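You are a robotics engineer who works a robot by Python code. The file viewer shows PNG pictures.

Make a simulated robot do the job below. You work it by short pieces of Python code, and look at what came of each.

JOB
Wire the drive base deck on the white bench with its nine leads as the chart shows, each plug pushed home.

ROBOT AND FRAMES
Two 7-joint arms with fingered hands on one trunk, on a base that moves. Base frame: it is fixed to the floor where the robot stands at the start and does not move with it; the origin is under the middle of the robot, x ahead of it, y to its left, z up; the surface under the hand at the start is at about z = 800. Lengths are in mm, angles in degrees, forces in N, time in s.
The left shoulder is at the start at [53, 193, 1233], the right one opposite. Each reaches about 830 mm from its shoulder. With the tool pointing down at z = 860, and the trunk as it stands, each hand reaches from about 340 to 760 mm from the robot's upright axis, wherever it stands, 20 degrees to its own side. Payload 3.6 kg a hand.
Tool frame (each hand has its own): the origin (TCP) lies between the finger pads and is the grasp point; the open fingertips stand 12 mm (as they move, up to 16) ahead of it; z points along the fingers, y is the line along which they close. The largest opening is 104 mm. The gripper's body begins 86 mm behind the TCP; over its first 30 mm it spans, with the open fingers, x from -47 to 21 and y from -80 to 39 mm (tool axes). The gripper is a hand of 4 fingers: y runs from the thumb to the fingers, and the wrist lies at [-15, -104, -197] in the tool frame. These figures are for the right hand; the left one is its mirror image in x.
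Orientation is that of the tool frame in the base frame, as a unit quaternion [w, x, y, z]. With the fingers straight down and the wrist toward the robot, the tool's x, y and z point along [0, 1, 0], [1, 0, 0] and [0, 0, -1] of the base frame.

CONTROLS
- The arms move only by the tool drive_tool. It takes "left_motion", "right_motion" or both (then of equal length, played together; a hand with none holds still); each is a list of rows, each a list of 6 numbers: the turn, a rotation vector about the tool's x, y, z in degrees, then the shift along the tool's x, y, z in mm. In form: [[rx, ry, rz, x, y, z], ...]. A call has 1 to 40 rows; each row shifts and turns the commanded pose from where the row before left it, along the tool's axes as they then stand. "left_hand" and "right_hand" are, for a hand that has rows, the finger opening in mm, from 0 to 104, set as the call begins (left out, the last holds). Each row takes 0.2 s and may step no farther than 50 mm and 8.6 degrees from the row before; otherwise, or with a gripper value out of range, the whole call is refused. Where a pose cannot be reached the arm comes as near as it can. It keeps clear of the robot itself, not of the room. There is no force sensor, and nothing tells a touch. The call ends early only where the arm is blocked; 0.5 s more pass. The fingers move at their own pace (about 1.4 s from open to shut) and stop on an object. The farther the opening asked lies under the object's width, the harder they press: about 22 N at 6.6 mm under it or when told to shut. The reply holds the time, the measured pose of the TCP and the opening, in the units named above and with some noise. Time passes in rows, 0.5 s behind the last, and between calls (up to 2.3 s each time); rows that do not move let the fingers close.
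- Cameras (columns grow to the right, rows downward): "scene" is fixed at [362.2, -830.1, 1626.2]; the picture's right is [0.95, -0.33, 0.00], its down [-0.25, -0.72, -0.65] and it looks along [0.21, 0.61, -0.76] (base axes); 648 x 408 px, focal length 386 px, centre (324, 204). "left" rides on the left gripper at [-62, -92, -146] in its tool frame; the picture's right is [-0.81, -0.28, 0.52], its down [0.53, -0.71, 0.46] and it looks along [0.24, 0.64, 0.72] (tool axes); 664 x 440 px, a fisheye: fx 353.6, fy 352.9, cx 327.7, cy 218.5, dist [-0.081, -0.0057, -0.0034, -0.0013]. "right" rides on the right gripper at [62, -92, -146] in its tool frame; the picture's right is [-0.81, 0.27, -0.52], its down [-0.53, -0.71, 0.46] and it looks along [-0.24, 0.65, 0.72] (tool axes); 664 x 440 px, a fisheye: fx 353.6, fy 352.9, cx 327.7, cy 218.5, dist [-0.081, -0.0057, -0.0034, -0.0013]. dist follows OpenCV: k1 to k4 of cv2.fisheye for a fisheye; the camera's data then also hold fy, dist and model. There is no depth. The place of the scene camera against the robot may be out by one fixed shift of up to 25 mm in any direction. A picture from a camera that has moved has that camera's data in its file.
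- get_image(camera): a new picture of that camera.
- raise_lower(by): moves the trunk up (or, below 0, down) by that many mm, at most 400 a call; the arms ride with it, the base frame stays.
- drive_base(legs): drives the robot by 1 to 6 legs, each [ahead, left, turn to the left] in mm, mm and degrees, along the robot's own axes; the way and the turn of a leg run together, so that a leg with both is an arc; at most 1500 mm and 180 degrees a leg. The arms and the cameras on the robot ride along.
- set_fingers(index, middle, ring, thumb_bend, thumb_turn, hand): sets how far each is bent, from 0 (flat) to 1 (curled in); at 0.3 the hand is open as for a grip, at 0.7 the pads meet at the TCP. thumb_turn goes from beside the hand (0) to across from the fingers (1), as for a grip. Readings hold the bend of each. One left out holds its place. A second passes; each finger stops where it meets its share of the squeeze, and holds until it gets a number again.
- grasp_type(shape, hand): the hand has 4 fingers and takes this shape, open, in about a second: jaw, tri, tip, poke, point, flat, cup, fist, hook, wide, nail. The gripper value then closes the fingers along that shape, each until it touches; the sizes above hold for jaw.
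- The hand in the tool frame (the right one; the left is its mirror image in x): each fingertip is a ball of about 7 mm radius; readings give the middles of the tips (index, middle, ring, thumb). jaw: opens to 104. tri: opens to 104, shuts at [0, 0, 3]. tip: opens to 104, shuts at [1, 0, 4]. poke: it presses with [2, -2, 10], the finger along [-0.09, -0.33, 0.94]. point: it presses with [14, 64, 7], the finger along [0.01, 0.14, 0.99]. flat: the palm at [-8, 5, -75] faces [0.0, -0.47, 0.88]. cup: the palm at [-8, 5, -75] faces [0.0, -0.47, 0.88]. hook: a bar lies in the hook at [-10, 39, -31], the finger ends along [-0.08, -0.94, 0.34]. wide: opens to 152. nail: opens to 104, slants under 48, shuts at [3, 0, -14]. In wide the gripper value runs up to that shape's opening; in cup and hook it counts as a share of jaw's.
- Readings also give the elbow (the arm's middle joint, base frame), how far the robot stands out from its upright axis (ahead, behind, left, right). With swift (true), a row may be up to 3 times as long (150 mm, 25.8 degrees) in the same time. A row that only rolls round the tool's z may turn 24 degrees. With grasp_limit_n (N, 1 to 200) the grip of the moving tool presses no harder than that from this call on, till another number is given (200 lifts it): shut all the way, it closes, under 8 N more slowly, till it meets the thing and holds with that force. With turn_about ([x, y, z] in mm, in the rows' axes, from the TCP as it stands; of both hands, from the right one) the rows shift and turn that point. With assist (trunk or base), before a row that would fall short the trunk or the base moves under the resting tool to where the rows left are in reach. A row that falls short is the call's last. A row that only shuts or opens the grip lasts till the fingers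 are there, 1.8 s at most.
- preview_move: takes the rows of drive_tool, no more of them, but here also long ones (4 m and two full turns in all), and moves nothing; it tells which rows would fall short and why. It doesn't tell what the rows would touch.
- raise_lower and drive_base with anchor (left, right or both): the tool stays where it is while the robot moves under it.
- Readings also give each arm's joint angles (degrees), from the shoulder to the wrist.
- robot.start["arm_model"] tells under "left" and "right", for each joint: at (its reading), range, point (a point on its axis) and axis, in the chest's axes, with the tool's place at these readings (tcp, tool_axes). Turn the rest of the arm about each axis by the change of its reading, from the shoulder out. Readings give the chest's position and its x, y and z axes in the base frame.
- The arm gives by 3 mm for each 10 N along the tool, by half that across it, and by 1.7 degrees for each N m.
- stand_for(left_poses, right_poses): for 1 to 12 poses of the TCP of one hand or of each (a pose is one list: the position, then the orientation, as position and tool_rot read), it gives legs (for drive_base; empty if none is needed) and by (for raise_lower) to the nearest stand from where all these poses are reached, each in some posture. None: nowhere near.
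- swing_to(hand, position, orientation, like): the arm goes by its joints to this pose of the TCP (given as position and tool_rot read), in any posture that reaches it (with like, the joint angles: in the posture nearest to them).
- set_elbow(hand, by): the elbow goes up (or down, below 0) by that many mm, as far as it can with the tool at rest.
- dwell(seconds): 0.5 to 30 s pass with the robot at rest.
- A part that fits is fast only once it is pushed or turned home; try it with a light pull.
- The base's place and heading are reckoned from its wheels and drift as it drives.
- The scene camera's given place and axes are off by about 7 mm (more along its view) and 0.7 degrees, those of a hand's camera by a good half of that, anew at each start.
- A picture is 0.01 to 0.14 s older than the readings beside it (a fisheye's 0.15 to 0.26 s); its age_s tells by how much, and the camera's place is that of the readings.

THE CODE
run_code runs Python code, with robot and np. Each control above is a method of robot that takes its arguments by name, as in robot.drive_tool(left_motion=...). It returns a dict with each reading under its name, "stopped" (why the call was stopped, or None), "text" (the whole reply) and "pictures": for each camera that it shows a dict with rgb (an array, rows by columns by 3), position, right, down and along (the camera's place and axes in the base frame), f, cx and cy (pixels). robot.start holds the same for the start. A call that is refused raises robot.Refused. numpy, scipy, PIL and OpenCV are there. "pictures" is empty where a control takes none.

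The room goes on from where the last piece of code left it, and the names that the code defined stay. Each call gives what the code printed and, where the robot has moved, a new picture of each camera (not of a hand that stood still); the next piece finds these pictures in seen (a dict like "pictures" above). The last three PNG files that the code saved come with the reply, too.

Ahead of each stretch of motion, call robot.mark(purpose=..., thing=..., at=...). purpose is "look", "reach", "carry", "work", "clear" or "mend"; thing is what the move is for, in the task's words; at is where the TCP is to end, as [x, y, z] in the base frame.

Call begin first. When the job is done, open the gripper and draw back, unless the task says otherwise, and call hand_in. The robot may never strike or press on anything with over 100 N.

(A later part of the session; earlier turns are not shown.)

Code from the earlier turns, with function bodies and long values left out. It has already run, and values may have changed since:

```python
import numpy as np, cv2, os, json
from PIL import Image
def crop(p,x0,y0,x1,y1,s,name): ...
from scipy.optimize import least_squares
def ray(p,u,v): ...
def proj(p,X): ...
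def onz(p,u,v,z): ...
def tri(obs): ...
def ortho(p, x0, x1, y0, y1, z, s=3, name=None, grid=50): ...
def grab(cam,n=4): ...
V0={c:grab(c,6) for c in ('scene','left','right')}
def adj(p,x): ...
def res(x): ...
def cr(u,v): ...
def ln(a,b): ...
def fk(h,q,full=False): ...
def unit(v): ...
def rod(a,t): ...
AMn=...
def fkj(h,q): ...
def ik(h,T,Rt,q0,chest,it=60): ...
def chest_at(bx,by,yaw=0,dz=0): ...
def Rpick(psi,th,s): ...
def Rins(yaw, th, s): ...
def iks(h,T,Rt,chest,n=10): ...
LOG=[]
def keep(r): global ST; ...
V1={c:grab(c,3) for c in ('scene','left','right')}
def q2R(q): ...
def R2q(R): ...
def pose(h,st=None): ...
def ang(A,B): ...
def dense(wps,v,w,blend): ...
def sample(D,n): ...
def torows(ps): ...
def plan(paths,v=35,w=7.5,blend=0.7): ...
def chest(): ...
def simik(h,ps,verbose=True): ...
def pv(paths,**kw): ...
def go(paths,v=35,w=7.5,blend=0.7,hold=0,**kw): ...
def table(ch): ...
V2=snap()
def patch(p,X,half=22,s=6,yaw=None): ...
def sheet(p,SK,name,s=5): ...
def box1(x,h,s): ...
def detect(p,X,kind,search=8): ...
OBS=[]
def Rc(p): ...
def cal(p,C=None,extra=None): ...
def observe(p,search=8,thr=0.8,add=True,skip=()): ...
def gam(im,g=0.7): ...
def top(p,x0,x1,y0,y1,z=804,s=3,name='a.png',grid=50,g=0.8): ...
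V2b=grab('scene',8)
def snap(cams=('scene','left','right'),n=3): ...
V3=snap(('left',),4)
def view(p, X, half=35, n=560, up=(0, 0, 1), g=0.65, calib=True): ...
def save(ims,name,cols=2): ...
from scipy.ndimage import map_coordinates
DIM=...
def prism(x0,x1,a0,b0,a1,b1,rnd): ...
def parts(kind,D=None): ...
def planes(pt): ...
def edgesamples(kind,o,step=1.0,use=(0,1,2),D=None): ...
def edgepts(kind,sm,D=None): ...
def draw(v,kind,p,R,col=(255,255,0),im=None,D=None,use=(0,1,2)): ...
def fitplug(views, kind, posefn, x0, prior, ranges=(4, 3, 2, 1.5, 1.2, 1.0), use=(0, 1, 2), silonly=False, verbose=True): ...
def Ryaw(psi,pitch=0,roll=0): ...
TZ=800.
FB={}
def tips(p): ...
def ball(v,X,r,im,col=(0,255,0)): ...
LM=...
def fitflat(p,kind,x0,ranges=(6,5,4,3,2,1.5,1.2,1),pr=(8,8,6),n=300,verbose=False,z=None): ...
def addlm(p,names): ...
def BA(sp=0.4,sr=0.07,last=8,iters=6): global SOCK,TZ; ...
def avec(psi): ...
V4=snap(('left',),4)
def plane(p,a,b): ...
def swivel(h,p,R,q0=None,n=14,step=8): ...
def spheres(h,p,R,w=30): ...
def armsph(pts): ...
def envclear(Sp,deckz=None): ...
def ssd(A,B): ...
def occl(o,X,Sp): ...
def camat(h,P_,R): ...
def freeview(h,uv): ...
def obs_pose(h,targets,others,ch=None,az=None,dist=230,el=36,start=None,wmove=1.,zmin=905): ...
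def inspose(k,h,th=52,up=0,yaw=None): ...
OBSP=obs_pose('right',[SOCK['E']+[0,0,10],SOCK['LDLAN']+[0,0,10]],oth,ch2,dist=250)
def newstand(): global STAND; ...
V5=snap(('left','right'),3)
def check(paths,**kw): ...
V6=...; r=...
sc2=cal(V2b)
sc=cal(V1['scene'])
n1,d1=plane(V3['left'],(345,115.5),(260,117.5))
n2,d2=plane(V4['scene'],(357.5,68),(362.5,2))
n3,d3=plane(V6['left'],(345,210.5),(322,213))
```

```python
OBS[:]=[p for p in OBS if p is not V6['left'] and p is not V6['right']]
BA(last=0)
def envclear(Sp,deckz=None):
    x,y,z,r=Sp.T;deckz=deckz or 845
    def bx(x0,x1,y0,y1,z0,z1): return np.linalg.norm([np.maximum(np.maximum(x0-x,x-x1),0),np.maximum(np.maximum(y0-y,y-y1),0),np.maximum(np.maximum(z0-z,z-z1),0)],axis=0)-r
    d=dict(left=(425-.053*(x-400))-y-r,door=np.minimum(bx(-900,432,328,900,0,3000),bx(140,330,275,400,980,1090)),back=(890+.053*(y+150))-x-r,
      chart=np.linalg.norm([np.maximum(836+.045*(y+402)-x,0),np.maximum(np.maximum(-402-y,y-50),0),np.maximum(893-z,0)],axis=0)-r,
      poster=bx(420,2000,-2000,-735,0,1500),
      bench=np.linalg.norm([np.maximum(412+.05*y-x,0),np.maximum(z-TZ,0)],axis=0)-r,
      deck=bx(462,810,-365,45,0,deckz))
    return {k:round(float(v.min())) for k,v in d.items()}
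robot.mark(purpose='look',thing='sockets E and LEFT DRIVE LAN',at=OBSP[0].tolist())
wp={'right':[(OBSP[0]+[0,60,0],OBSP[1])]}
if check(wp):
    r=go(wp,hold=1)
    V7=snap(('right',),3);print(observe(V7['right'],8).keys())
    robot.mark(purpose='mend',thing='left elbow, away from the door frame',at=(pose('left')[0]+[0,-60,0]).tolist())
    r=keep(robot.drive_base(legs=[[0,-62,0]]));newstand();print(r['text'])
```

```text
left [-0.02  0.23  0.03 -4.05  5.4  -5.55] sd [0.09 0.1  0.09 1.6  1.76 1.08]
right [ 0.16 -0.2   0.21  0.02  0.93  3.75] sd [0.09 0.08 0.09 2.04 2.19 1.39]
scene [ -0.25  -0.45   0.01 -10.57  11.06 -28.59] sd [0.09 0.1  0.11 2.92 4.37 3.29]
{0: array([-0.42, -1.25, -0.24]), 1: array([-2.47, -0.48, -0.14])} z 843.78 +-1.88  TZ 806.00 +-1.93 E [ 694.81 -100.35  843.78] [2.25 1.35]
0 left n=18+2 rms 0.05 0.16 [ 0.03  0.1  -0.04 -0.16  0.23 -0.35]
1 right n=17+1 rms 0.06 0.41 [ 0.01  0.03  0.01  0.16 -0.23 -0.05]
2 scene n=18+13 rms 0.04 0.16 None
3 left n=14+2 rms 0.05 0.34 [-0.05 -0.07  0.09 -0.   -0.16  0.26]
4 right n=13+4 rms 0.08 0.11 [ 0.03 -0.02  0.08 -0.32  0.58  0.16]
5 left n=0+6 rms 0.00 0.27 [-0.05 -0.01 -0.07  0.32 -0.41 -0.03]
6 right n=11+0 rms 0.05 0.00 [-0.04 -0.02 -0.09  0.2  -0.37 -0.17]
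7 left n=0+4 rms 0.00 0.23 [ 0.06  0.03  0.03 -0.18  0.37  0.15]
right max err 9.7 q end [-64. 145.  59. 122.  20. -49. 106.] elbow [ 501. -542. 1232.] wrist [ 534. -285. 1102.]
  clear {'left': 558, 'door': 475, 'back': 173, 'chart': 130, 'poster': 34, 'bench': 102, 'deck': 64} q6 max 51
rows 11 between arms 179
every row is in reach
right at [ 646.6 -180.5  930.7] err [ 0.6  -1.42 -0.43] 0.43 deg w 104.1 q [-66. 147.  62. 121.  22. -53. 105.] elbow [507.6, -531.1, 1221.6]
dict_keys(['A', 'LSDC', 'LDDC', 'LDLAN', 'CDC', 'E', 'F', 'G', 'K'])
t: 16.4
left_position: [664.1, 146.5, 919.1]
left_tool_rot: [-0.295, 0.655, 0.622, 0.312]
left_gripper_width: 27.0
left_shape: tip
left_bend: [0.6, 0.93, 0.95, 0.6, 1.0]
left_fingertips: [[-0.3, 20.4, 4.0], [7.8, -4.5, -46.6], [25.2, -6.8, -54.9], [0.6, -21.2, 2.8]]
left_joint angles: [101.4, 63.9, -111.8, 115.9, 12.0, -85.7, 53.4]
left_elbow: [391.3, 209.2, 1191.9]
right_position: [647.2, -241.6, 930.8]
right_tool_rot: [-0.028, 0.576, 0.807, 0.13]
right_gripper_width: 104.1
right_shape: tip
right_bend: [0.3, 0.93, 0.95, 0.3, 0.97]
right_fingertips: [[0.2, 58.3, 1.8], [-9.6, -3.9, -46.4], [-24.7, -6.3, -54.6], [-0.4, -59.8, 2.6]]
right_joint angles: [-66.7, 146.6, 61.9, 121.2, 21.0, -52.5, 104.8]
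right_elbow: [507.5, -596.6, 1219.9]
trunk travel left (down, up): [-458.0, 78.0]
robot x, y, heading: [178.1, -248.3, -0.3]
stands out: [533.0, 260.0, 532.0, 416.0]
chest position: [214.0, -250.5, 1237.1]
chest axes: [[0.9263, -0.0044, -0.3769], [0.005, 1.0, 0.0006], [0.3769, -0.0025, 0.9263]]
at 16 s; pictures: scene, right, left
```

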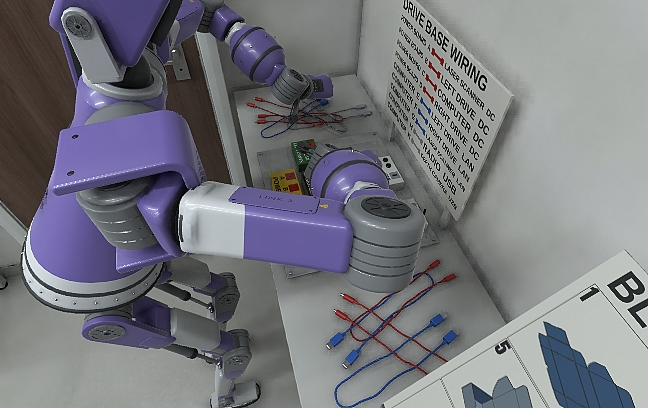

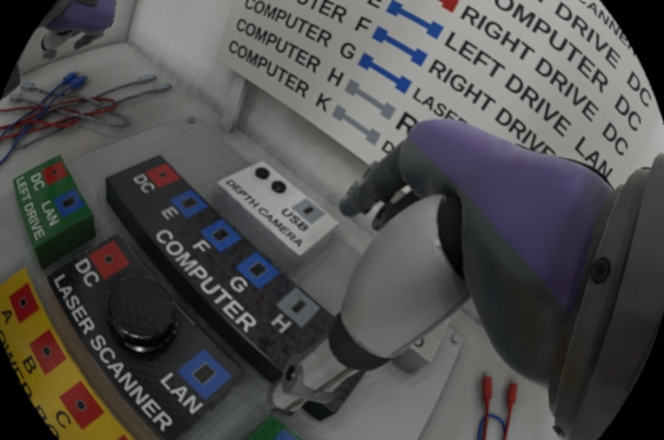

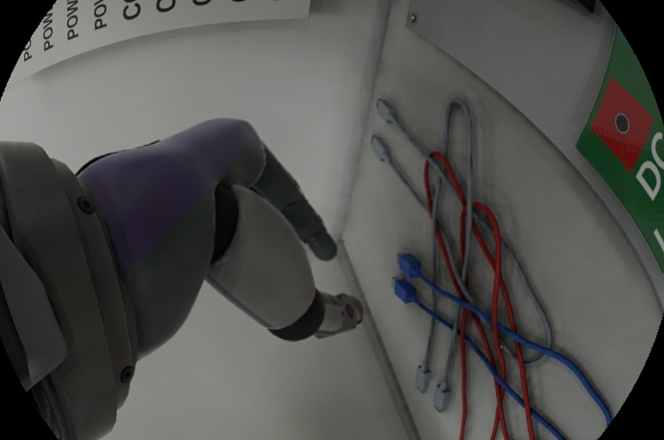

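```python
def showobs(p,name='a.png',s=2):
    im=cv2.resize(gam(p['rgb']),None,fx=s,fy=s,interpolation=cv2.INTER_CUBIC)
    for k,u in p['obs'].items(): cv2.drawMarker(im,(int((u[0]+.5)*s),int((u[1]+.5)*s)),(255,255,0),cv2.MARKER_CROSS,8,1)
    Image.fromarray(im).save(name)
V8=snap(('left','right'),4)
print(observe(V8['right'],9,thr=.75).keys())
ims=addlm(V8['left'],['B3b','B3a'])
print(observe(V8['left'],9,thr=.7,add=False).keys())
print(observe(V7['right'],9,thr=.75,add=False).keys())
BA(last=4);showobs(V8['right']);save(ims,'b.png')
tg=np.array([LM['B3b'][1],LM['B3b'][2],TZ+8]);print(tg)
print('now');swivel('left',*pose('left'),n=20)
print('pick');swivel('left',tg,Rpick(26,52,-1),n=24)
```

```text
dict_keys(['A', 'B', 'C', 'LSDC', 'LSLAN', 'LDDC', 'LDLAN', 'CDC', 'E', 'F', 'G', 'H', 'DEP'])
left B3b [729.84 247.68  20.36]
left B3a [718.69 277.54  27.28]
dict_keys(['LDDC'])
dict_keys(['A', 'LSDC', 'LDDC', 'LDLAN', 'CDC', 'E', 'F', 'G', 'K'])
left [-0.04  0.28  0.09 -2.97  5.47 -6.4 ] sd [0.08 0.08 0.08 0.83 1.3  0.86]
right [ 0.1  -0.16  0.27  0.88  3.03  3.56] sd [0.07 0.07 0.07 1.37 0.96 1.05]
scene [ -0.24  -0.46  -0.13 -14.14   7.96 -28.06] sd [0.09 0.1  0.11 2.28 2.82 2.35]
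{0: array([-1.05, -1.67, -0.3 ]), 1: array([-2.68, -1.37, -0.23]), 2: array([-0.17, -1.06, -0.14])} z 842.87 +-1.13  TZ 804.89 +-1.21 E [ 693.8  -102.63  842.87] [1.59 0.98]
7 left n=0+4 rms 0.00 0.16 [ 0.07  0.03  0.03 -0.2   0.38  0.26]
8 right n=9+0 rms 0.08 0.00 [ 0.03 -0.   -0.09  0.05 -0.03  0.44]
9 right n=13+0 rms 0.06 0.00 [-0.07  0.06 -0.06  0.2   0.09 -0.75]
10 left n=1+2 rms 0.01 0.69 [-0.01  0.03  0.05 -0.18 -0.08 -0.06]
[726.53 246.49 812.89]
now
[ 38. -20.  30. 116. -31. -57. -61.] e 0.0 elbow [ 337. -153.  950.]
[ 38. -20.  30. 116. -31. -57. -61.] e 0.0 elbow [ 337. -153.  950.]
[ 38. -21.  31. 116. -31. -57. -61.] e 0.0 elbow [ 338. -155.  951.]
[ 32.  -9.  20. 116. -30. -64. -48.] e 0.0 elbow [314. -99. 930.]
[ 28.   9.   7. 116. -26. -73. -29.] e 0.0 elbow [293.  -6. 926.]
[ 28.  28.  -7. 116. -19. -81. -10.] e 0.1 elbow [291.  84. 956.]
[ 33.  45. -23. 116. -11. -86.   9.] e 0.1 elbow [ 306.  154. 1010.]
[ 46.  57. -43. 116.  -3. -88.  24.] e 0.1 elbow [ 329.  193. 1067.]
[ 63.  63. -65. 116.   3. -88.  35.] e 0.0 elbow [ 351.  208. 1114.]
[ 82.  65. -88. 116.   8. -87.  45.] e 0.0 elbow [ 371.  213. 1152.]
[ 101.   64. -112.  116.   12.  -85.   53.] e 0.0 elbow [ 392.  209. 1189.]
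[ 119.   58. -135.  116.   17.  -83.   64.] e 0.1 elbow [ 418.  195. 1231.]
[ 126.   53. -145.  116.   20.  -81.   70.] e 0.0 elbow [ 434.  182. 1255.]
[ 126.   53. -145.  116.   20.  -81.   70.] e 0.0 elbow [ 434.  182. 1255.]
[ 126.   53. -145.  116.   20.  -81.   70.] e 0.0 elbow [ 434.  182. 1255.]
[ 126.   53. -145.  116.   20.  -81.   70.] e 0.0 elbow [ 434.  182. 1255.]
[ 126.   53. -145.  116.   20.  -81.   70.] e 0.0 elbow [ 434.  182. 1255.]
[ 126.   53. -145.  116.   20.  -81.   70.] e 0.0 elbow [ 434.  182. 1255.]
[ 126.   53. -145.  116.   20.  -81.   70.] e 0.0 elbow [ 434.  182. 1255.]
[ 126.   53. -145.  116.   20.  -81.   70.] e 0.0 elbow [ 434.  182. 1255.]
[ 126.   53. -145.  116.   20.  -81.   70.] e 0.0 elbow [ 434.  182. 1255.]
pick
[ 102.   62. -145.   64. -108.  -36.  146.] e 0.3 elbow [ 390.  209. 1178.]
[ 102.   62. -145.   64. -108.  -36.  146.] e 0.3 elbow [ 390.  209. 1178.]
[ 102.   62. -145.   64. -108.  -36.  146.] e 0.3 elbow [ 390.  209. 1178.]
[ 102.   62. -145.   64. -108.  -36.  146.] e 0.3 elbow [ 390.  209. 1178.]
[ 102.   62. -145.   64. -108.  -36.  146.] e 0.3 elbow [ 390.  209. 1178.]
[ 102.   62. -145.   64. -108.  -36.  146.] e 0.3 elbow [ 390.  209. 1178.]
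[ 102.   62. -145.   64. -108.  -36.  146.] e 0.3 elbow [ 390.  209. 1178.]
[ 102.   62. -145.   64. -108.  -36.  146.] e 0.3 elbow [ 390.  209. 1178.]
[ 102.   62. -145.   64. -108.  -36.  146.] e 0.3 elbow [ 390.  209. 1178.]
[ 102.   62. -145.   64. -108.  -36.  146.] e 0.3 elbow [ 390.  209. 1178.]
[ 102.   62. -145.   64. -108.  -36.  146.] e 0.3 elbow [ 390.  209. 1178.]
[  97.   65. -134.   64. -116.  -32.  148.] e 0.0 elbow [ 377.  214. 1170.]
[  84.   68. -112.   64. -133.  -27.  156.] e 0.0 elbow [ 355.  221. 1153.]
[  71.   69.  -91.   64. -150.  -23.  166.] e 0.0 elbow [ 339.  222. 1137.]
at 16 s; pictures: a.png, b.png
```

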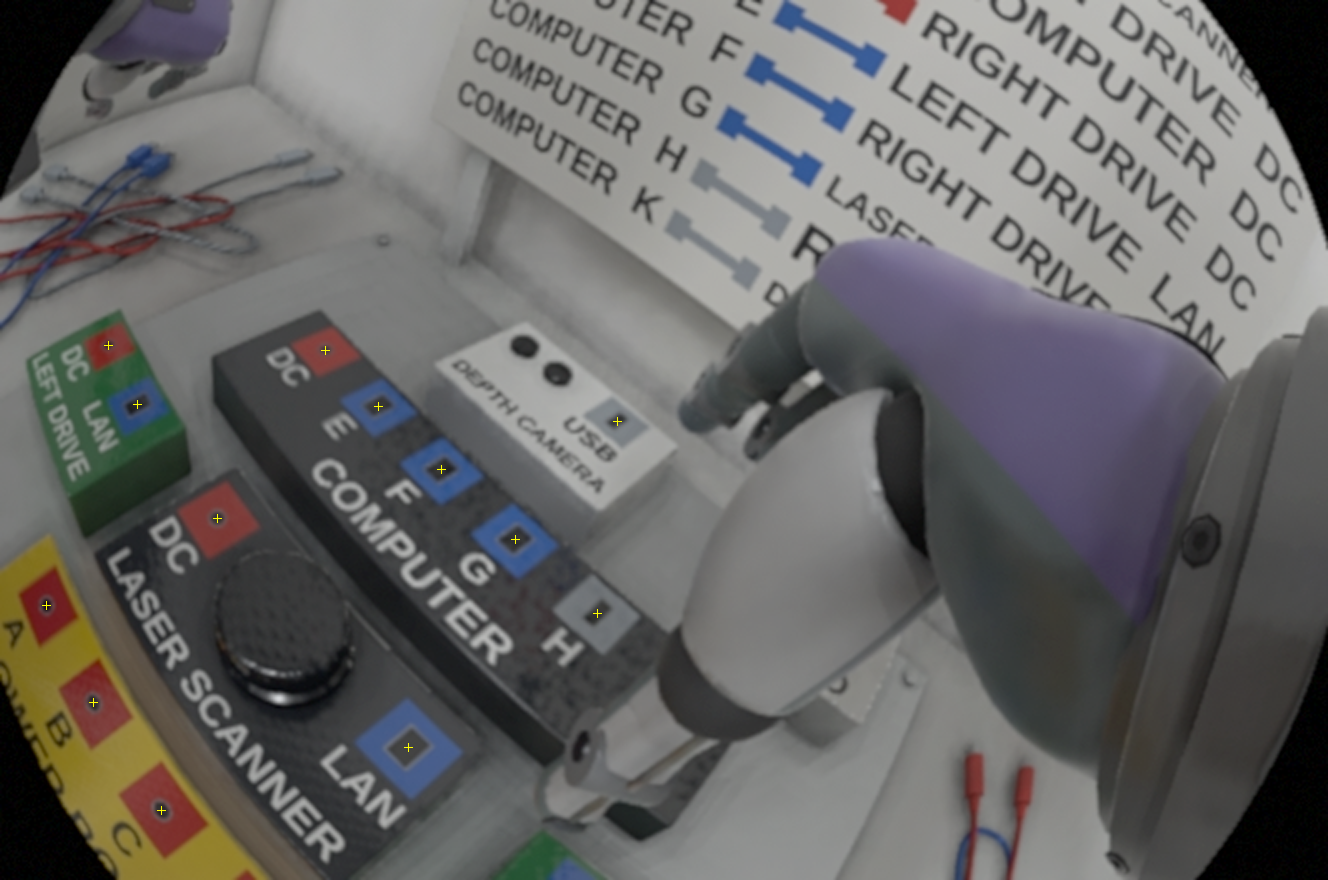

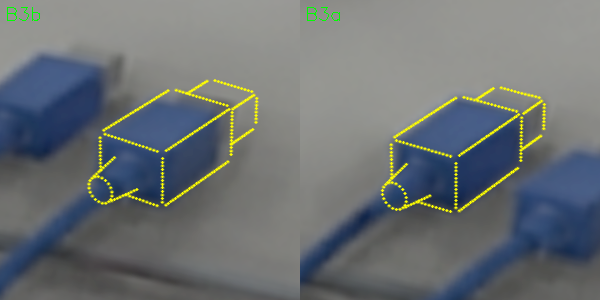

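```python
del V8['left']['lm']['B3b']
BA(last=1)
tg=np.array([LM['B3b'][1],LM['B3b'][2],TZ+8]);print(tg)
robot.mark(purpose='reach',thing='blue LAN lead, first plug',at=tg.tolist())
wp={'left':[(tg+[0,0,45]-10*avec(26),Rpick(26,52,-1))]}
def maxelbow(h,ps,ch=None):
    ch=ch or chest();sh=ch[0]+ch[1]@AMn[h]['p'][1];out=[]
    for p,R in ps:
        wr=p+R@[15 if h=='left' else -15,-104.4,-197.2];d=np.linalg.norm(wr-sh);a,b=314.,290.;t=(d*d+a*a-b*b)/(2*d);rr=np.sqrt(max(a*a-t*t,0));n=(wr-sh)/d
        out.append(round(sh[1]+t*n[1]+(1 if h=='left' else -1)*rr*np.sqrt(1-n[1]**2)))
    return out
print(maxelbow('left',plan(wp)[1]['left']))
ok=check(wp)
```

```text
left [-0.03  0.23  0.07 -2.71  5.51 -6.4 ] sd [0.08 0.08 0.08 0.84 1.3  0.86]
right [ 0.12 -0.17  0.25  1.02  3.06  3.8 ] sd [0.07 0.07 0.07 1.37 0.96 1.05]
scene [ -0.25  -0.46  -0.06 -13.23   7.5  -27.84] sd [0.09 0.1  0.11 2.3  2.82 2.35]
{0: array([-1.  , -1.65, -0.26]), 1: array([-2.62, -1.27, -0.18]), 2: array([-0.18, -0.95, -0.09])} z 842.71 +-1.13  TZ 804.58 +-1.21 E [ 694.03 -102.5   842.71] [1.59 0.98]
10 left n=1+1 rms 0.01 0.15 [ 0.01  0.01  0.01 -0.19 -0.11  0.03]
[725.98 247.07 812.58]
[213, 215, 223, 231, 237, 242, 244, 246, 245, 243, 240, 240]
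left max err 0.3 q end [  92.   76. -113.   76. -139.  -20.  159.] elbow [ 327.  238. 1184.] wrist [540. 272. 991.]
  clear {'left': 90, 'door': 7, 'back': 172, 'chart': 155, 'poster': 689, 'bench': 42, 'deck': 79} q6 max 85
rows 11 between arms 182
every row is in reach
at 16 s; pictures: scene
```

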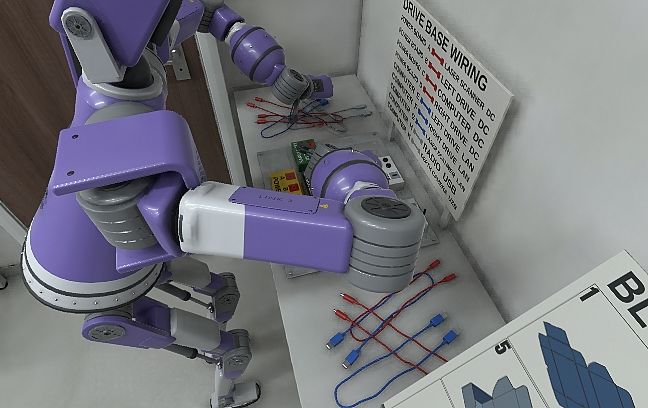

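```python
r=keep(robot.set_elbow(hand='left',by=-245));print(ST['left_elbow'],ST['left_joint angles'],ST['left_position'])
if check(wp):
    r=go(wp,hold=1);print(ST['stands out'],ST['chest position'])
```

```text
[287.0, 54.2, 942.1] [27.2, 21.8, -2.2, 115.9, -21.8, -79.0, -15.8] [662.8, 146.4, 920.3]
left max err 0.2 q end [ 81.  77. -99.  76.  31.  19. -14.] elbow [ 318.  239. 1174.] wrist [540. 272. 991.]
  clear {'left': 90, 'door': -18, 'back': 172, 'chart': 156, 'poster': 689, 'bench': 42, 'deck': 80} q6 max 79
rows 11 between arms 181
every row is in reach
STOPPED stopped in row 12 (left hand): the arm was blocked; the commanded pose is now the measured one
left at [720.4 223.1 856.8] err [  3.41 -19.59  -0.78] 0.49 deg w 27.2 q [ 58.  76. -69.  78.   7.  14.   4.] elbow [307.8, 237.6, 1151.0]
[563.0, 260.0, 583.0, 415.0] [214.4, -250.7, 1236.2]
at 24 s; pictures: scene, left
```

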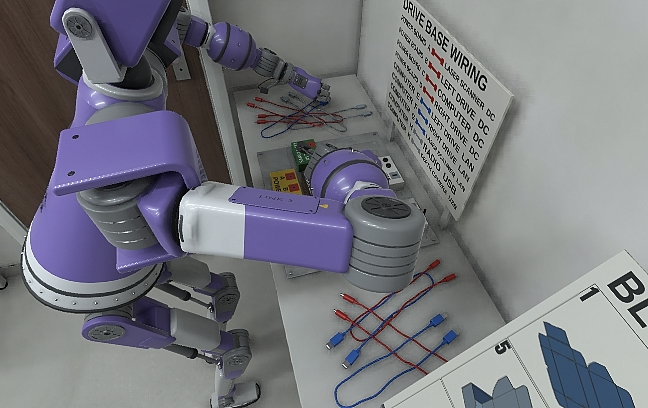

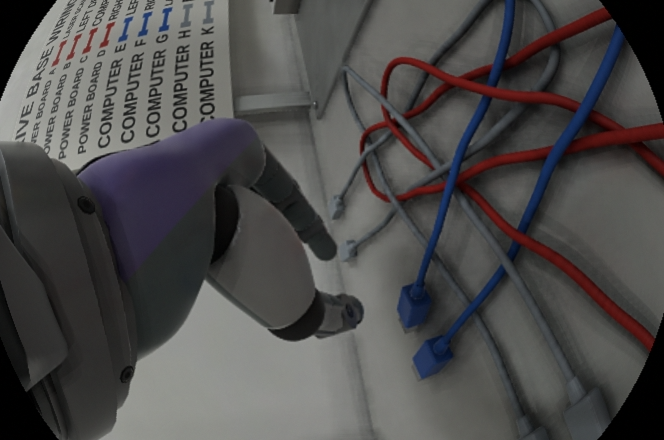

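```python
print(r['text'])
def armsph(pts,ax):
    f=unit(pts[5]-pts[4]);o=[np.r_[pts[3]+s*45*ax[3],66] for s in(-1,0,1)]
    o+=[np.r_[pts[4]+t*f,rr] for t,rr in((10,52),(55,72),(95,74),(135,58))]+[np.r_[pts[3]*t+pts[1]*(1-t),58] for t in(.4,.7)]
    return np.array(o)
def armat(h,q,ch=None):
    cp,C=ch or chest();t,R_,pts,ax=fkj(h,q);return armsph(pts@C.T+cp,ax@C.T)
for s in LOG[-12:]:
    A=armat('left',s['left_joint angles'],(np.array(s['chest position']),np.array(s['chest axes']).T))
    print(s['t'],'outer model %.0f'%(A[:,1]+A[:,3]).max(),'reading %.0f'%(s['stands out'][2]+s['robot x, y, heading'][1]),'frame',(np.linalg.norm([np.maximum(np.maximum(355-A[:,0],A[:,0]-428),0),np.maximum(328-A[:,1],0)],axis=0)-A[:,3]).round()[:7])
V9=snap(('scene','left'),3);sc=cal(V9['scene'])
v=view(V9['scene'],[420,240,1080],230,900);im=v['rgb'].copy()
for s in armat('left',ST['left_joint angles']): ball(v,s[:3],s[3],im)
save([im],'a.png',1)
for uv,y in(((158,62.5),295),((139,65),300),((174.5,52),335),((183.5,79.5),346)):
    d=ray(sc,*uv);o=sc['position'];print(o+d*(y-o[1])/d[1])
```

```text
t: 24.1
left_position: [720.4, 223.1, 856.8]
left_tool_rot: [-0.095, 0.876, 0.2, 0.428]
left_gripper_width: 27.2
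left_shape: tip
left_bend: [0.6, 0.93, 0.95, 0.6, 1.0]
left_fingertips: [[-0.3, 20.4, 4.0], [7.8, -4.5, -46.6], [25.2, -6.8, -54.9], [0.6, -21.2, 2.8]]
left_joint angles: [58.3, 75.5, -69.3, 78.3, 7.2, 14.0, 3.7]
left_elbow: [307.8, 237.6, 1151.0]
right_position: [647.3, -241.2, 931.0]
right_tool_rot: [-0.028, 0.576, 0.807, 0.13]
right_gripper_width: 104.1
right_shape: tip
right_bend: [0.3, 0.93, 0.95, 0.3, 0.97]
right_fingertips: [[0.2, 58.3, 1.8], [-9.6, -3.9, -46.4], [-24.7, -6.3, -54.6], [-0.4, -59.8, 2.6]]
right_joint angles: [-66.5, 146.5, 62.0, 121.3, 21.1, -52.6, 104.7]
right_elbow: [507.5, -596.6, 1219.9]
left joints allow a turn about the tool's z of: [210.0, -130.0]
trunk travel left (down, up): [-458.0, 79.0]
robot x, y, heading: [178.1, -248.3, -0.3]
stands out: [563.0, 260.0, 583.0, 415.0]
chest position: [214.4, -250.7, 1236.2]
chest axes: [[0.9257, -0.0043, -0.3783], [0.0048, 1.0, 0.0003], [0.3783, -0.0021, 0.9257]]
stopped in row 12 (left hand): the arm was blocked; the commanded pose is now the measured one
0.9 outer model 311 reading 264 frame [ 81. 118. 157. 124. 112. 119. 147.]
1.8 outer model 310 reading 264 frame [ 81. 118. 157. 124. 112. 120. 147.]
3.9 outer model 188 reading 144 frame [140. 182. 223. 237. 235. 250. 283.]
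6.2 outer model 341 reading 336 frame [ 25.   9.  -6. 122. 143. 178. 232.]
7.4 outer model 353 reading 348 frame [ 12.  -6. -22. 105. 126. 161. 214.]
8.3 outer model 353 reading 348 frame [ 12.  -6. -22. 105. 126. 161. 214.]
10.3 outer model 323 reading 323 frame [ 21.  13.   5. 105. 126. 161. 214.]
11.6 outer model 343 reading 345 frame [ -1.  -8. -15.  70.  89. 123. 174.]
14.8 outer model 343 reading 345 frame [ -0.  -8. -15.  71.  90. 123. 175.]
16.4 outer model 283 reading 284 frame [ 60.  52.  45. 129. 147. 180. 231.]
19.3 outer model 164 reading 168 frame [173. 213. 254. 230. 219. 228. 258.]
24.1 outer model 333 reading 335 frame [25. 38. 55. 14. -4.  2. 38.]
[ 240.52  295.   1017.69]
[ 188.67  300.   1016.51]
[ 290.56  335.   1020.66]
[292.07 346.   923.54]
at 24 s; pictures: a.png
```

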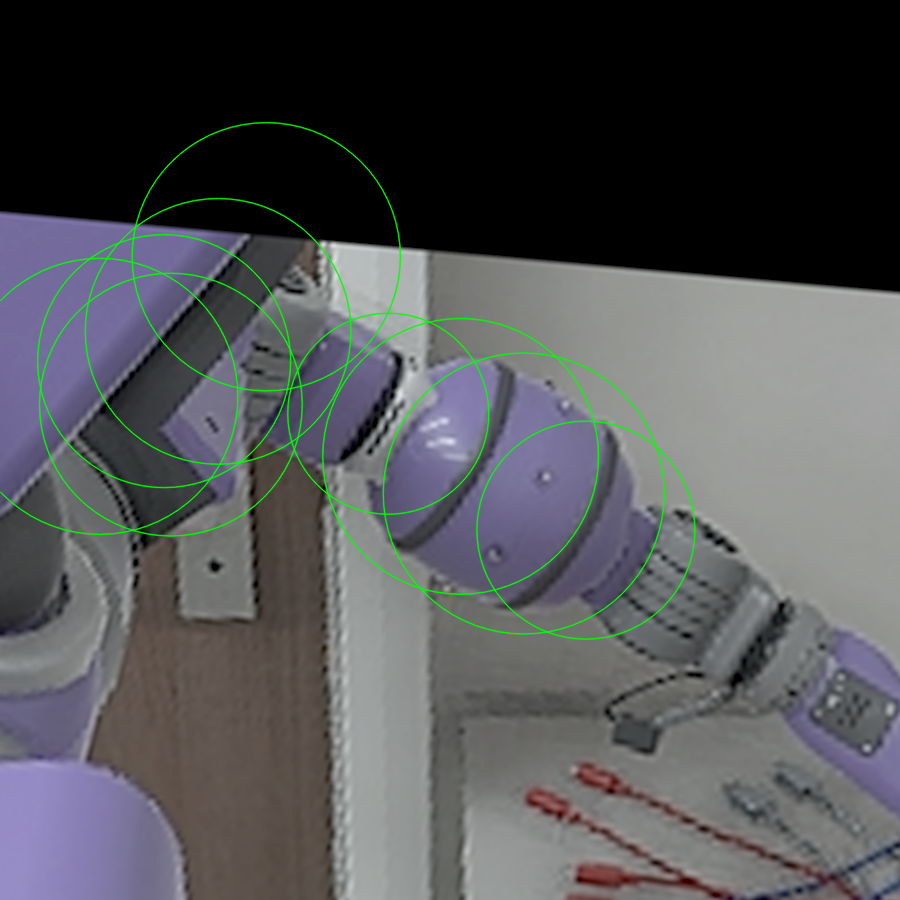

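```python
def envclear(Sp,deckz=None):
    x,y,z,r=Sp.T;deckz=deckz or 845
    def bx(x0,x1,y0,y1,z0,z1): return np.linalg.norm([np.maximum(np.maximum(x0-x,x-x1),0),np.maximum(np.maximum(y0-y,y-y1),0),np.maximum(np.maximum(z0-z,z-z1),0)],axis=0)-r
    d=dict(left=(425-.053*(x-400))-y-r,door=np.minimum(bx(-900,430,336,900,0,3000),bx(160,305,285,400,1000,1035)),back=(890+.053*(y+150))-x-r,
      chart=np.linalg.norm([np.maximum(836+.045*(y+402)-x,0),np.maximum(np.maximum(-402-y,y-50),0),np.maximum(893-z,0)],axis=0)-r,
      poster=bx(420,2000,-2000,-738,0,1500),
      bench=np.linalg.norm([np.maximum(412+.05*y-x,0),np.maximum(z-TZ,0)],axis=0)-r,
      deck=bx(462,810,-365,45,0,deckz))
    return {k:round(float(v.min())) for k,v in d.items()}
def check(paths,lim=12,**kw):
    m,ps=plan(paths,**kw);n=len(list(m.values())[0]);S_={};ok=True
    for h in('left','right'):
        pp=ps.get(h,[pose(h)]*(n+1));o=simik(h,pp,h in ps);S_[h]=[np.r_[spheres(h,p,R,ST[h+'_gripper_width']),armat(h,x[0])] for (p,R),x in zip(pp,o)]
        if h in ps:
            cl=envclear(np.vstack(S_[h][1:]));me=maxelbow(h,pp);print('  clear',cl,'q6 max',round(max(abs(x[0][5]) for x in o)),'worst elbow y',max(me) if h=='left' else min(me))
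            ok&=all(v>=lim for k,v in cl.items() if k not in('bench','deck')) and cl['bench']>-5 and cl['deck']>-3
    d=round(min(ssd(a,b) for a,b in zip(S_['left'],S_['right'])));print('rows',n,'between arms',d);ok&=d>=lim
    t=robot.preview_move(**{k:x[:40] for k,x in m.items()})['text'];ok&='every row is in reach' in t
    if not ok: print('NOT OK:','\n'.join(l for l in t.split('\n') if 'fingertips' not in l))
    return bool(ok)
A=armat('right',ST['right_joint angles']);print(envclear(A),envclear(A+[0,-45,0,0]))
robot.mark(purpose='mend',thing='left forearm, away from the door frame',at=pose('left')[0].tolist())
r=keep(robot.drive_base(legs=[[0,-45,0]],anchor='left'));newstand();print(r['text'])
print(envclear(armat('left',ST['left_joint angles'])))
```

```text
{'left': 750, 'door': 660, 'back': 268, 'chart': 228, 'poster': 59, 'bench': 261, 'deck': 221} {'left': 795, 'door': 703, 'back': 265, 'chart': 233, 'poster': 14, 'bench': 261, 'deck': 229}
t: 25.8
left_position: [722.1, 225.6, 854.7]
left_tool_rot: [-0.095, 0.877, 0.2, 0.426]
left_gripper_width: 27.2
left_shape: tip
left_bend: [0.6, 0.93, 0.95, 0.6, 1.0]
left_fingertips: [[-0.3, 20.4, 4.0], [7.8, -4.5, -46.6], [25.2, -6.8, -54.9], [0.6, -21.2, 2.8]]
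left_joint angles: [61.2, 74.3, -71.9, 67.3, 3.7, 23.5, 7.7]
left_elbow: [313.8, 190.7, 1149.1]
right_position: [646.9, -283.6, 929.8]
right_tool_rot: [-0.027, 0.575, 0.808, 0.129]
right_gripper_width: 104.1
right_shape: tip
right_bend: [0.3, 0.93, 0.95, 0.3, 0.97]
right_fingertips: [[0.2, 58.3, 1.8], [-9.6, -3.9, -46.4], [-24.7, -6.3, -54.6], [-0.4, -59.8, 2.6]]
right_joint angles: [-66.5, 146.5, 62.0, 121.3, 21.1, -52.6, 104.7]
right_elbow: [504.1, -639.9, 1221.5]
trunk travel left (down, up): [-458.0, 79.0]
robot x, y, heading: [181.4, -296.1, -0.2]
stands out: [563.0, 260.0, 615.0, 414.0]
chest position: [214.7, -294.0, 1236.7]
chest axes: [[0.9257, -0.0049, -0.3782], [0.005, 1.0, -0.0006], [0.3782, -0.0013, 0.9257]]
{'left': 104, 'door': 23, 'back': 359, 'chart': 363, 'poster': 711, 'bench': 159, 'deck': 207}
at 26 s; pictures: scene, right
```

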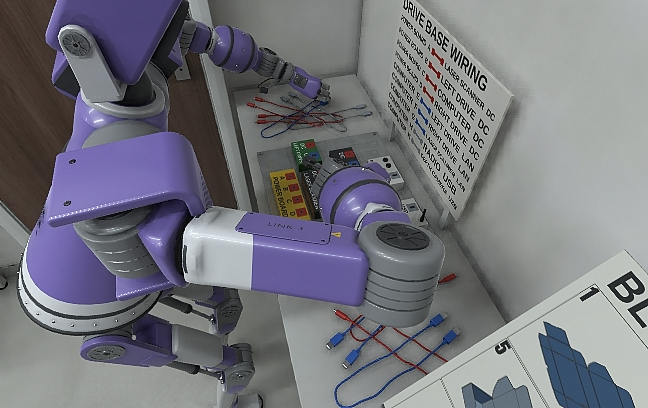

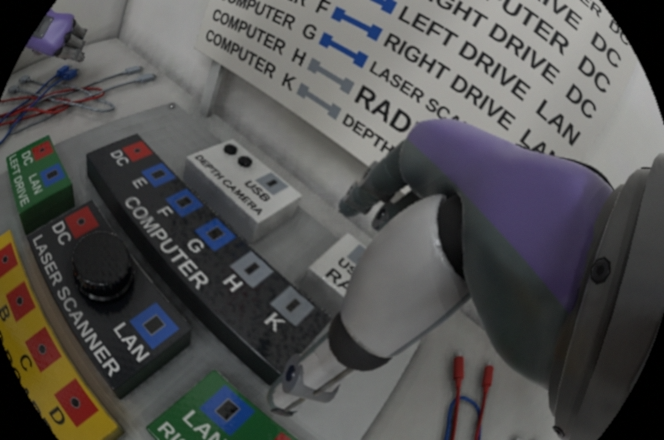

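```python
def score(rgb,kind):
    f=(rgb.astype(np.float32)/255)**(1/.65)*255;R_,G_,B_=f[...,0],f[...,1],f[...,2]
    return {'LAN':B_-(R_+G_)/2,'DC':R_-(G_+B_)/2,'USB':(B_-R_)*2.5}[kind]
def fitplug(views,kind,posefn,x0,prior,ranges=(4,3,2,1.5,1.2,1.0),use=(0,1,2),silonly=False,verbose=True,xs=None):
    x=np.array(x0 if xs is None else xs,float);prior=np.array(prior,float);x0=np.array(x0,float)
    for v in views:
        if v.get('Gk')!=kind:
            f=v['rgb'].astype(np.float32);f=np.dstack([f.mean(2)*.8,(f[...,0]-f[...,1]),(f[...,2]-f[...,1]),score(v['rgb'],kind)]);v['G']=cv2.GaussianBlur(f,(0,0),max(1,.45*v['px']));v['Gk']=kind
    for rg in ranges:
        data=[]
        for i,v in enumerate(views):
            p,R,D=posefn(x,i);sm=edgesamples(kind,R.T@(v['position']-p),1.0,v.get('use',use),D)
            if silonly or v.get('sil'): sm=[s for s in sm if s[4]]
            X,T=edgepts(kind,sm,D);u=proj(v,X@R.T+p);tn=proj(v,(X+.1*T)@R.T+p)-u;ln_=np.linalg.norm(tn,axis=1);tn/=ln_[:,None];nn=np.c_[-tn[:,1],tn[:,0]]
            cen=proj(v,np.array([pt[0].mean(0) for pt in parts(kind,D)])@R.T+p)[[s[0] for s in sm]];nn*=np.sign(np.sum((u-cen)*nn,1)+1e-9)[:,None]
            sil=np.array([s[4] and s[0]!=1 for s in sm])
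            s=np.linspace(-rg,rg,41)*v['px'];h=.3*v['px']
            def smp(off): 
                q=u[:,None,:]+(s[None,:,None]+off)*nn[:,None,:];return np.stack([map_coordinates(v['G'][...,c],[q[...,1],q[...,0]],order=1,mode='nearest') for c in range(4)],-1)
            dG=(smp(h)-smp(-h))/.6;gen=np.linalg.norm(dG[...,:3],axis=2);col=np.maximum(-dG[...,3],0)
            g=np.where(sil[:,None],(1.3*col+.1*gen) if kind!='USB' else (col+.7*gen),gen*(.8 if rg<=2 else 0)+1e-6)
            gw=g*np.exp(-.5*(s/(1.2*rg*v['px']))**2)
            pk=np.zeros_like(g,bool);pk[:,1:-1]=(g[:,1:-1]>=g[:,:-2])&(g[:,1:-1]>=g[:,2:]);gw=gw*pk
            j=gw.argmax(1);st=gw[np.arange(len(j)),j];w=np.clip((st-1.5)/8,0,1)*np.clip(ln_/ln_.max()*1.5,0,1)**.5*v.get('wt',1)
            if 'mask' in v:
                ui=np.clip(u.round().astype(int),0,v['rgb'].shape[0]-1);w=w*(v['mask'][ui[:,1],ui[:,0]]==0)
            data.append((sm,u+s[j][:,None]*nn,nn,w));v['tg']=(data[-1][1],w)
        def f(x):
            o=[]
            for i,(v,(sm,tg,nn,w)) in enumerate(zip(views,data)):
                p,R,D=posefn(x,i);X,_=edgepts(kind,sm,D);e=np.sum((proj(v,X@R.T+p)-tg)*nn,1)/v['px']/(.2+.2*rg);o.append(w*np.sign(e)*np.sqrt(np.log1p(e*e)))
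            return np.r_[np.concatenate(o),(x-x0)/prior]
        o=least_squares(f,x,max_nfev=15);x=o.x
    sd=np.sqrt(np.diag(np.linalg.pinv(o.jac.T@o.jac)))
    if verbose: print('x',x,'\nsd',sd,'inl',[int(np.sum(d[3]>.3)) for d in data],'med res %.2f'%np.median(np.abs(o.fun[np.abs(o.fun)>0])))
    return x
V10=snap(('left','right'),4)
print(observe(V10['right'],8,thr=.78).keys())
ims=[]
for k in('B3b','B3a'):
    x,im,P_=fitflat(V10['left'],'LAN',np.array(LM[k][1:],float),n=500,ranges=(12,9,7,5,4,3,2,1.5,1.2,1),verbose=True);ims.append(im);V10['left'].setdefault('lm',{})[k]=proj(cal(V10['left']),P_)
V10['left']['obs']={};OBS.append(V10['left'])
save(ims,'a.png');BA(last=3);print(LM['B3b'],LM['B3a'])
```

```text
dict_keys(['B', 'C', 'D', 'LSDC', 'LSLAN', 'LDDC', 'LDLAN', 'CDC', 'E', 'F', 'G', 'H', 'K', 'DEP'])
x [721.81 255.26  35.69] 
sd [0.14 0.07 0.31] inl [82] med res 0.54
x [716.59 280.47  25.97] 
sd [0.28 0.37 1.82] inl [21] med res 0.28
left [-0.    0.27  0.06 -2.6   5.4  -6.2 ] sd [0.08 0.08 0.08 0.83 0.73 0.64]
right [ 0.12 -0.18  0.27  1.35  3.27  4.  ] sd [0.06 0.06 0.06 0.99 0.92 0.75]
scene [ -0.25  -0.47   0.1  -10.94  11.19 -27.87] sd [0.09 0.1  0.11 2.19 2.36 2.22]
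{0: array([-0.65,  3.29, -0.08]), 1: array([-2.22,  3.71,  0.  ]), 2: array([0.25, 3.94, 0.07]), 3: array([0.38, 4.89, 0.14])} z 842.46 +-1.01  TZ 804.16 +-1.03 E [694.44 -97.56 842.46] [0.95 0.86]
10 left n=1+1 rms 0.01 0.12 [-0.03  0.02 -0.01 -0.16 -0.15 -0.18]
11 right n=14+0 rms 0.09 0.00 [ 0.05  0.02 -0.03  0.06 -0.12  0.21]
12 left n=0+2 rms 0.00 1.73 [-0.   -0.03  0.01 -0.05  0.07  0.32]
['LAN', 725.4404497634447, 254.05418261640597, 26] ['LAN', 717.0895913434418, 281.66667702974644, 29.6]
at 26 s; pictures: a.png
```

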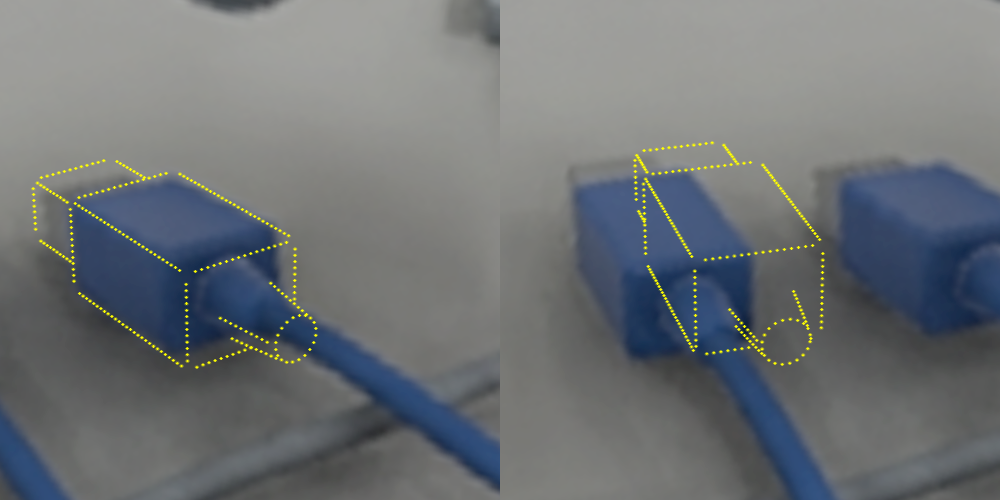

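```python
def silmask(v,kind,p,R,use=(0,2)):
    m=np.zeros(v['rgb'].shape[:2],np.uint8)
    for k,pt in enumerate(parts(kind)):
        if k in use: cv2.fillConvexPoly(m,cv2.convexHull((proj(v,pt[0]@R.T+p)*8).astype(np.int32)),1,cv2.LINE_8,3)
    return m
def coarse(v,kind,p,R,rad=11):
    m=silmask(v,kind,p,R).astype(np.float32);mm=v['f']/np.linalg.norm(p-v['position']);k=int(3*mm)|1
    ring=cv2.dilate(m,np.ones((2*k+1,2*k+1)))-m;T=m/m.sum()-ring/ring.sum()
    s=score(v['rgb'],kind);s=np.clip(s-np.median(s),0,25 if kind!='USB' else 30);pad=int(rad*mm);sp=cv2.copyMakeBorder(s,pad,pad,pad,pad,cv2.BORDER_CONSTANT,value=0)
    c=cv2.matchTemplate(sp,T,cv2.TM_CCORR);i,j=np.unravel_index(c.argmax(),c.shape);return proj(v,p)+[j-pad,i-pad]
def fitflat(p,kind,x0,ranges=(4,3,2,1.5,1.2,1),pr=(15,15,6),n=400,verbose=False,z=None,rad=11,half=32):
    z=(TZ+DIM[kind]['T']/2) if z is None else z;x0=np.array(x0,float)
    v=view(p,[x0[0],x0[1],z],half,n)
    pf=lambda x,i:(np.array([x[0],x[1],z]),Ryaw(x[2]),None)
    if rad: x0[:2]=onz(v,*coarse(v,kind,*pf(x0,0)[:2],rad),z)[:2]
    if p['cam']=='scene': ranges=(2,1.5,1.2,1,1); v['sil']=True
    x=fitplug([v],kind,pf,x0,pr,ranges=ranges,use=(0,2),verbose=verbose)
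    P_,R,_=pf(x,0);return x,draw(v,kind,P_,R),P_
del V10['left']['lm'];V10['left']['lm']={}
ims=addlm(V10['left'],['B3b','B3a'])+addlm(V8['left'],['B3b','B3a'])+addlm(V5['left'],['B3b','B3a'])+addlm(V3['left'],['B3b','B3a'])+addlm(V2['left'],['B3b','B3a'])
save(ims,'a.png',4);BA(last=13);print(LM['B3b'],LM['B3a'])
```

```text
left B3b [722.24 255.1   35.73]
left B3a [713.08 287.95  27.51]
left B3b [725.39 251.65  25.07]
left B3a [717.95 283.02  27.03]
left B3b [724.52 250.16  26.37]
left B3a [717.41 281.78  27.77]
left B3b [724.71 254.11  26.77]
left B3a [716.37 285.27  29.56]
left B3b [725.75 251.98  24.2 ]
left B3a [718.11 283.82  27.73]
left [-0.07  0.18  0.03 -3.04  5.14 -5.41] sd [0.08 0.08 0.08 0.82 0.72 0.64]
right [ 0.18 -0.22  0.24  1.1   2.71  4.93] sd [0.06 0.06 0.06 0.98 0.92 0.74]
scene [ -0.21  -0.48   0.27  -9.1   10.44 -27.96] sd [0.09 0.1  0.11 2.18 2.35 2.21]
{0: array([-1.69,  3.93,  0.02]), 1: array([-2.85,  4.23,  0.09]), 2: array([-0.31,  4.41,  0.18]), 3: array([-0.41,  5.57,  0.29])} z 841.78 +-1.00  TZ 803.52 +-1.02 E [694.89 -95.81 841.78] [0.93 0.86]
0 left n=18+2 rms 0.05 0.10 [ 0.03  0.1  -0.05 -0.15  0.26 -0.18]
1 right n=17+1 rms 0.06 0.40 [ 0.02  0.01  0.02  0.15 -0.25  0.14]
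2 scene n=18+13 rms 0.04 0.16 None
3 left n=14+2 rms 0.06 0.29 [-0.04 -0.08  0.09  0.02 -0.17  0.24]
4 right n=13+4 rms 0.09 0.11 [ 0.04 -0.04  0.11 -0.41  0.55  0.33]
5 left n=0+6 rms 0.00 0.28 [-0.07 -0.02 -0.09  0.38 -0.37 -0.25]
6 right n=11+0 rms 0.05 0.00 [-0.04 -0.05 -0.03  0.24 -0.33 -0.06]
7 left n=0+4 rms 0.00 0.29 [ 0.07  0.    0.05 -0.19  0.34  0.26]
8 right n=9+0 rms 0.09 0.00 [ 0.03  0.01 -0.09 -0.05 -0.    0.32]
9 right n=13+0 rms 0.08 0.00 [-0.1   0.05 -0.06  0.31 -0.01 -0.89]
10 left n=1+2 rms 0.01 0.30 [ 0.    0.03  0.02 -0.32  0.02 -0.08]
11 right n=14+0 rms 0.09 0.00 [ 0.05  0.03  0.06 -0.16  0.12  0.1 ]
12 left n=0+2 rms 0.00 0.61 [ 0.   -0.01 -0.02  0.17 -0.17  0.05]
['LAN', 724.9734112042224, 254.7782789210678, 26] ['LAN', 717.236411730722, 287.5214038872975, 29.6]
at 26 s; pictures: a.png
```

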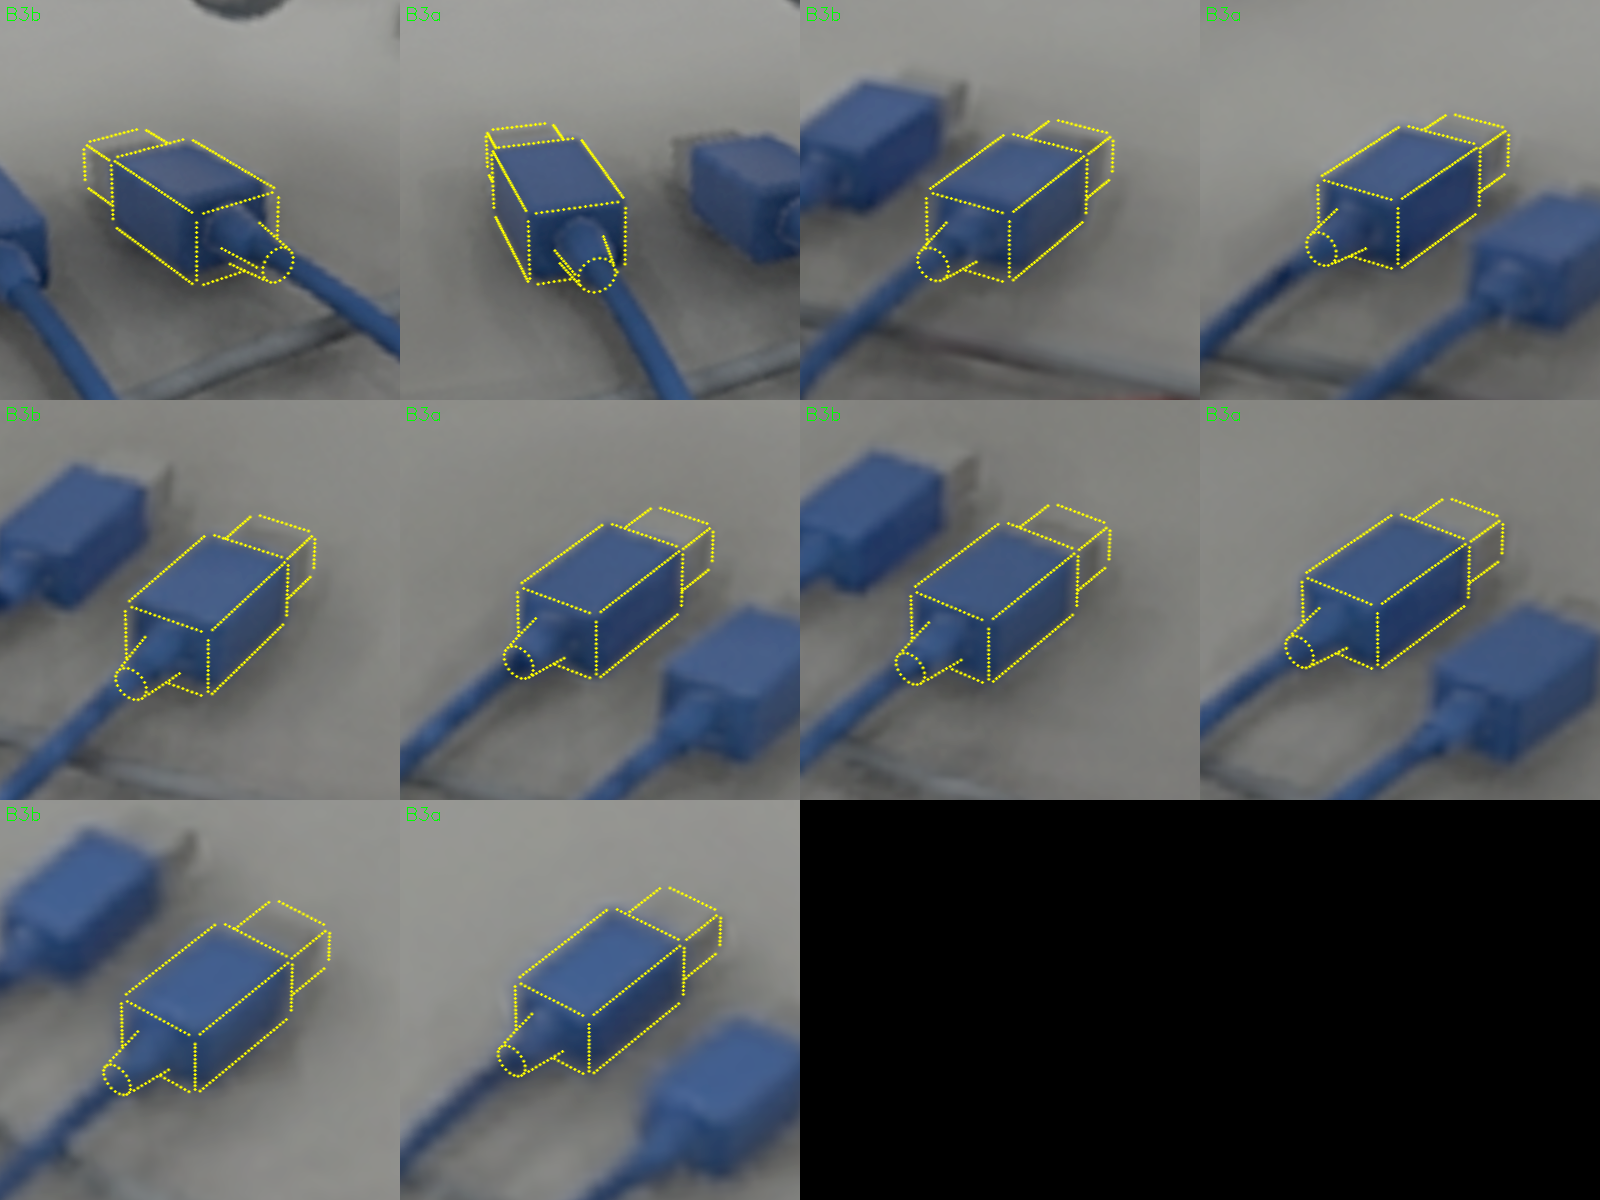

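```python
ims=[]
for k in('B3b','B3a'):
    c=np.r_[LM[k][1:3],TZ+6];src=[V10['left'],V8['left'],V5['left'],V3['left']]
    vs=[]
    for p in src:
        q=cal(p,extra=p['ex']);vs.append(view(q,c,26,400,calib=False))
    def pf(x,i):
        D=dict(DIM['LAN'],L=x[6],W=x[7],T=x[8],r0=x[9],r1=x[10],rl=x[11]);off=np.zeros(3) if i==0 else x[12+2*(i-1)]*vs[i]['right']+x[13+2*(i-1)]*vs[i]['down']
        return x[:3]+off,Ryaw(x[3],x[4],x[5]),D
    x=fitplug(vs,'LAN',pf,np.r_[c,LM[k][3],0,0,23.5,15,12,4,2.8,10,np.zeros(6)],[5,5,3,5,4,3,2,1,1,1,1,2]+[.5]*6,ranges=(4,3,2,1.5,1.2,1,1),use=(0,2));FB[k]=x
    for i,v in enumerate(vs): p,R,D=pf(x,i);ims.append(draw(v,'LAN',p,R,D=D))
save(ims,'a.png',4)
```

```text
x [725.75 255.47 810.16  30.49   6.73   1.06  25.19  14.85  11.8    4.15   1.89  13.7    0.32   0.14   0.25   0.5   -1.     0.63] 
sd [0.34 0.06 0.17 0.14 0.15 0.48 0.17 0.08 0.08 0.12 0.06 0.24 0.27 0.1  0.28 0.09 0.29 0.09] inl [121, 135, 131, 125] med res 0.34
x [717.89 288.15 809.09  28.29  -0.29  -0.76  24.75  15.08  11.49   3.78   2.46  10.06   0.17   0.15   0.4    0.39  -0.59   0.26] 
sd [0.35 0.1  0.18 0.17 0.23 0.38 0.16 0.08 0.09 0.18 0.07 0.17 0.27 0.1  0.28 0.09 0.29 0.09] inl [140, 134, 137, 143] med res 0.33
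at 26 s; pictures: a.png
```

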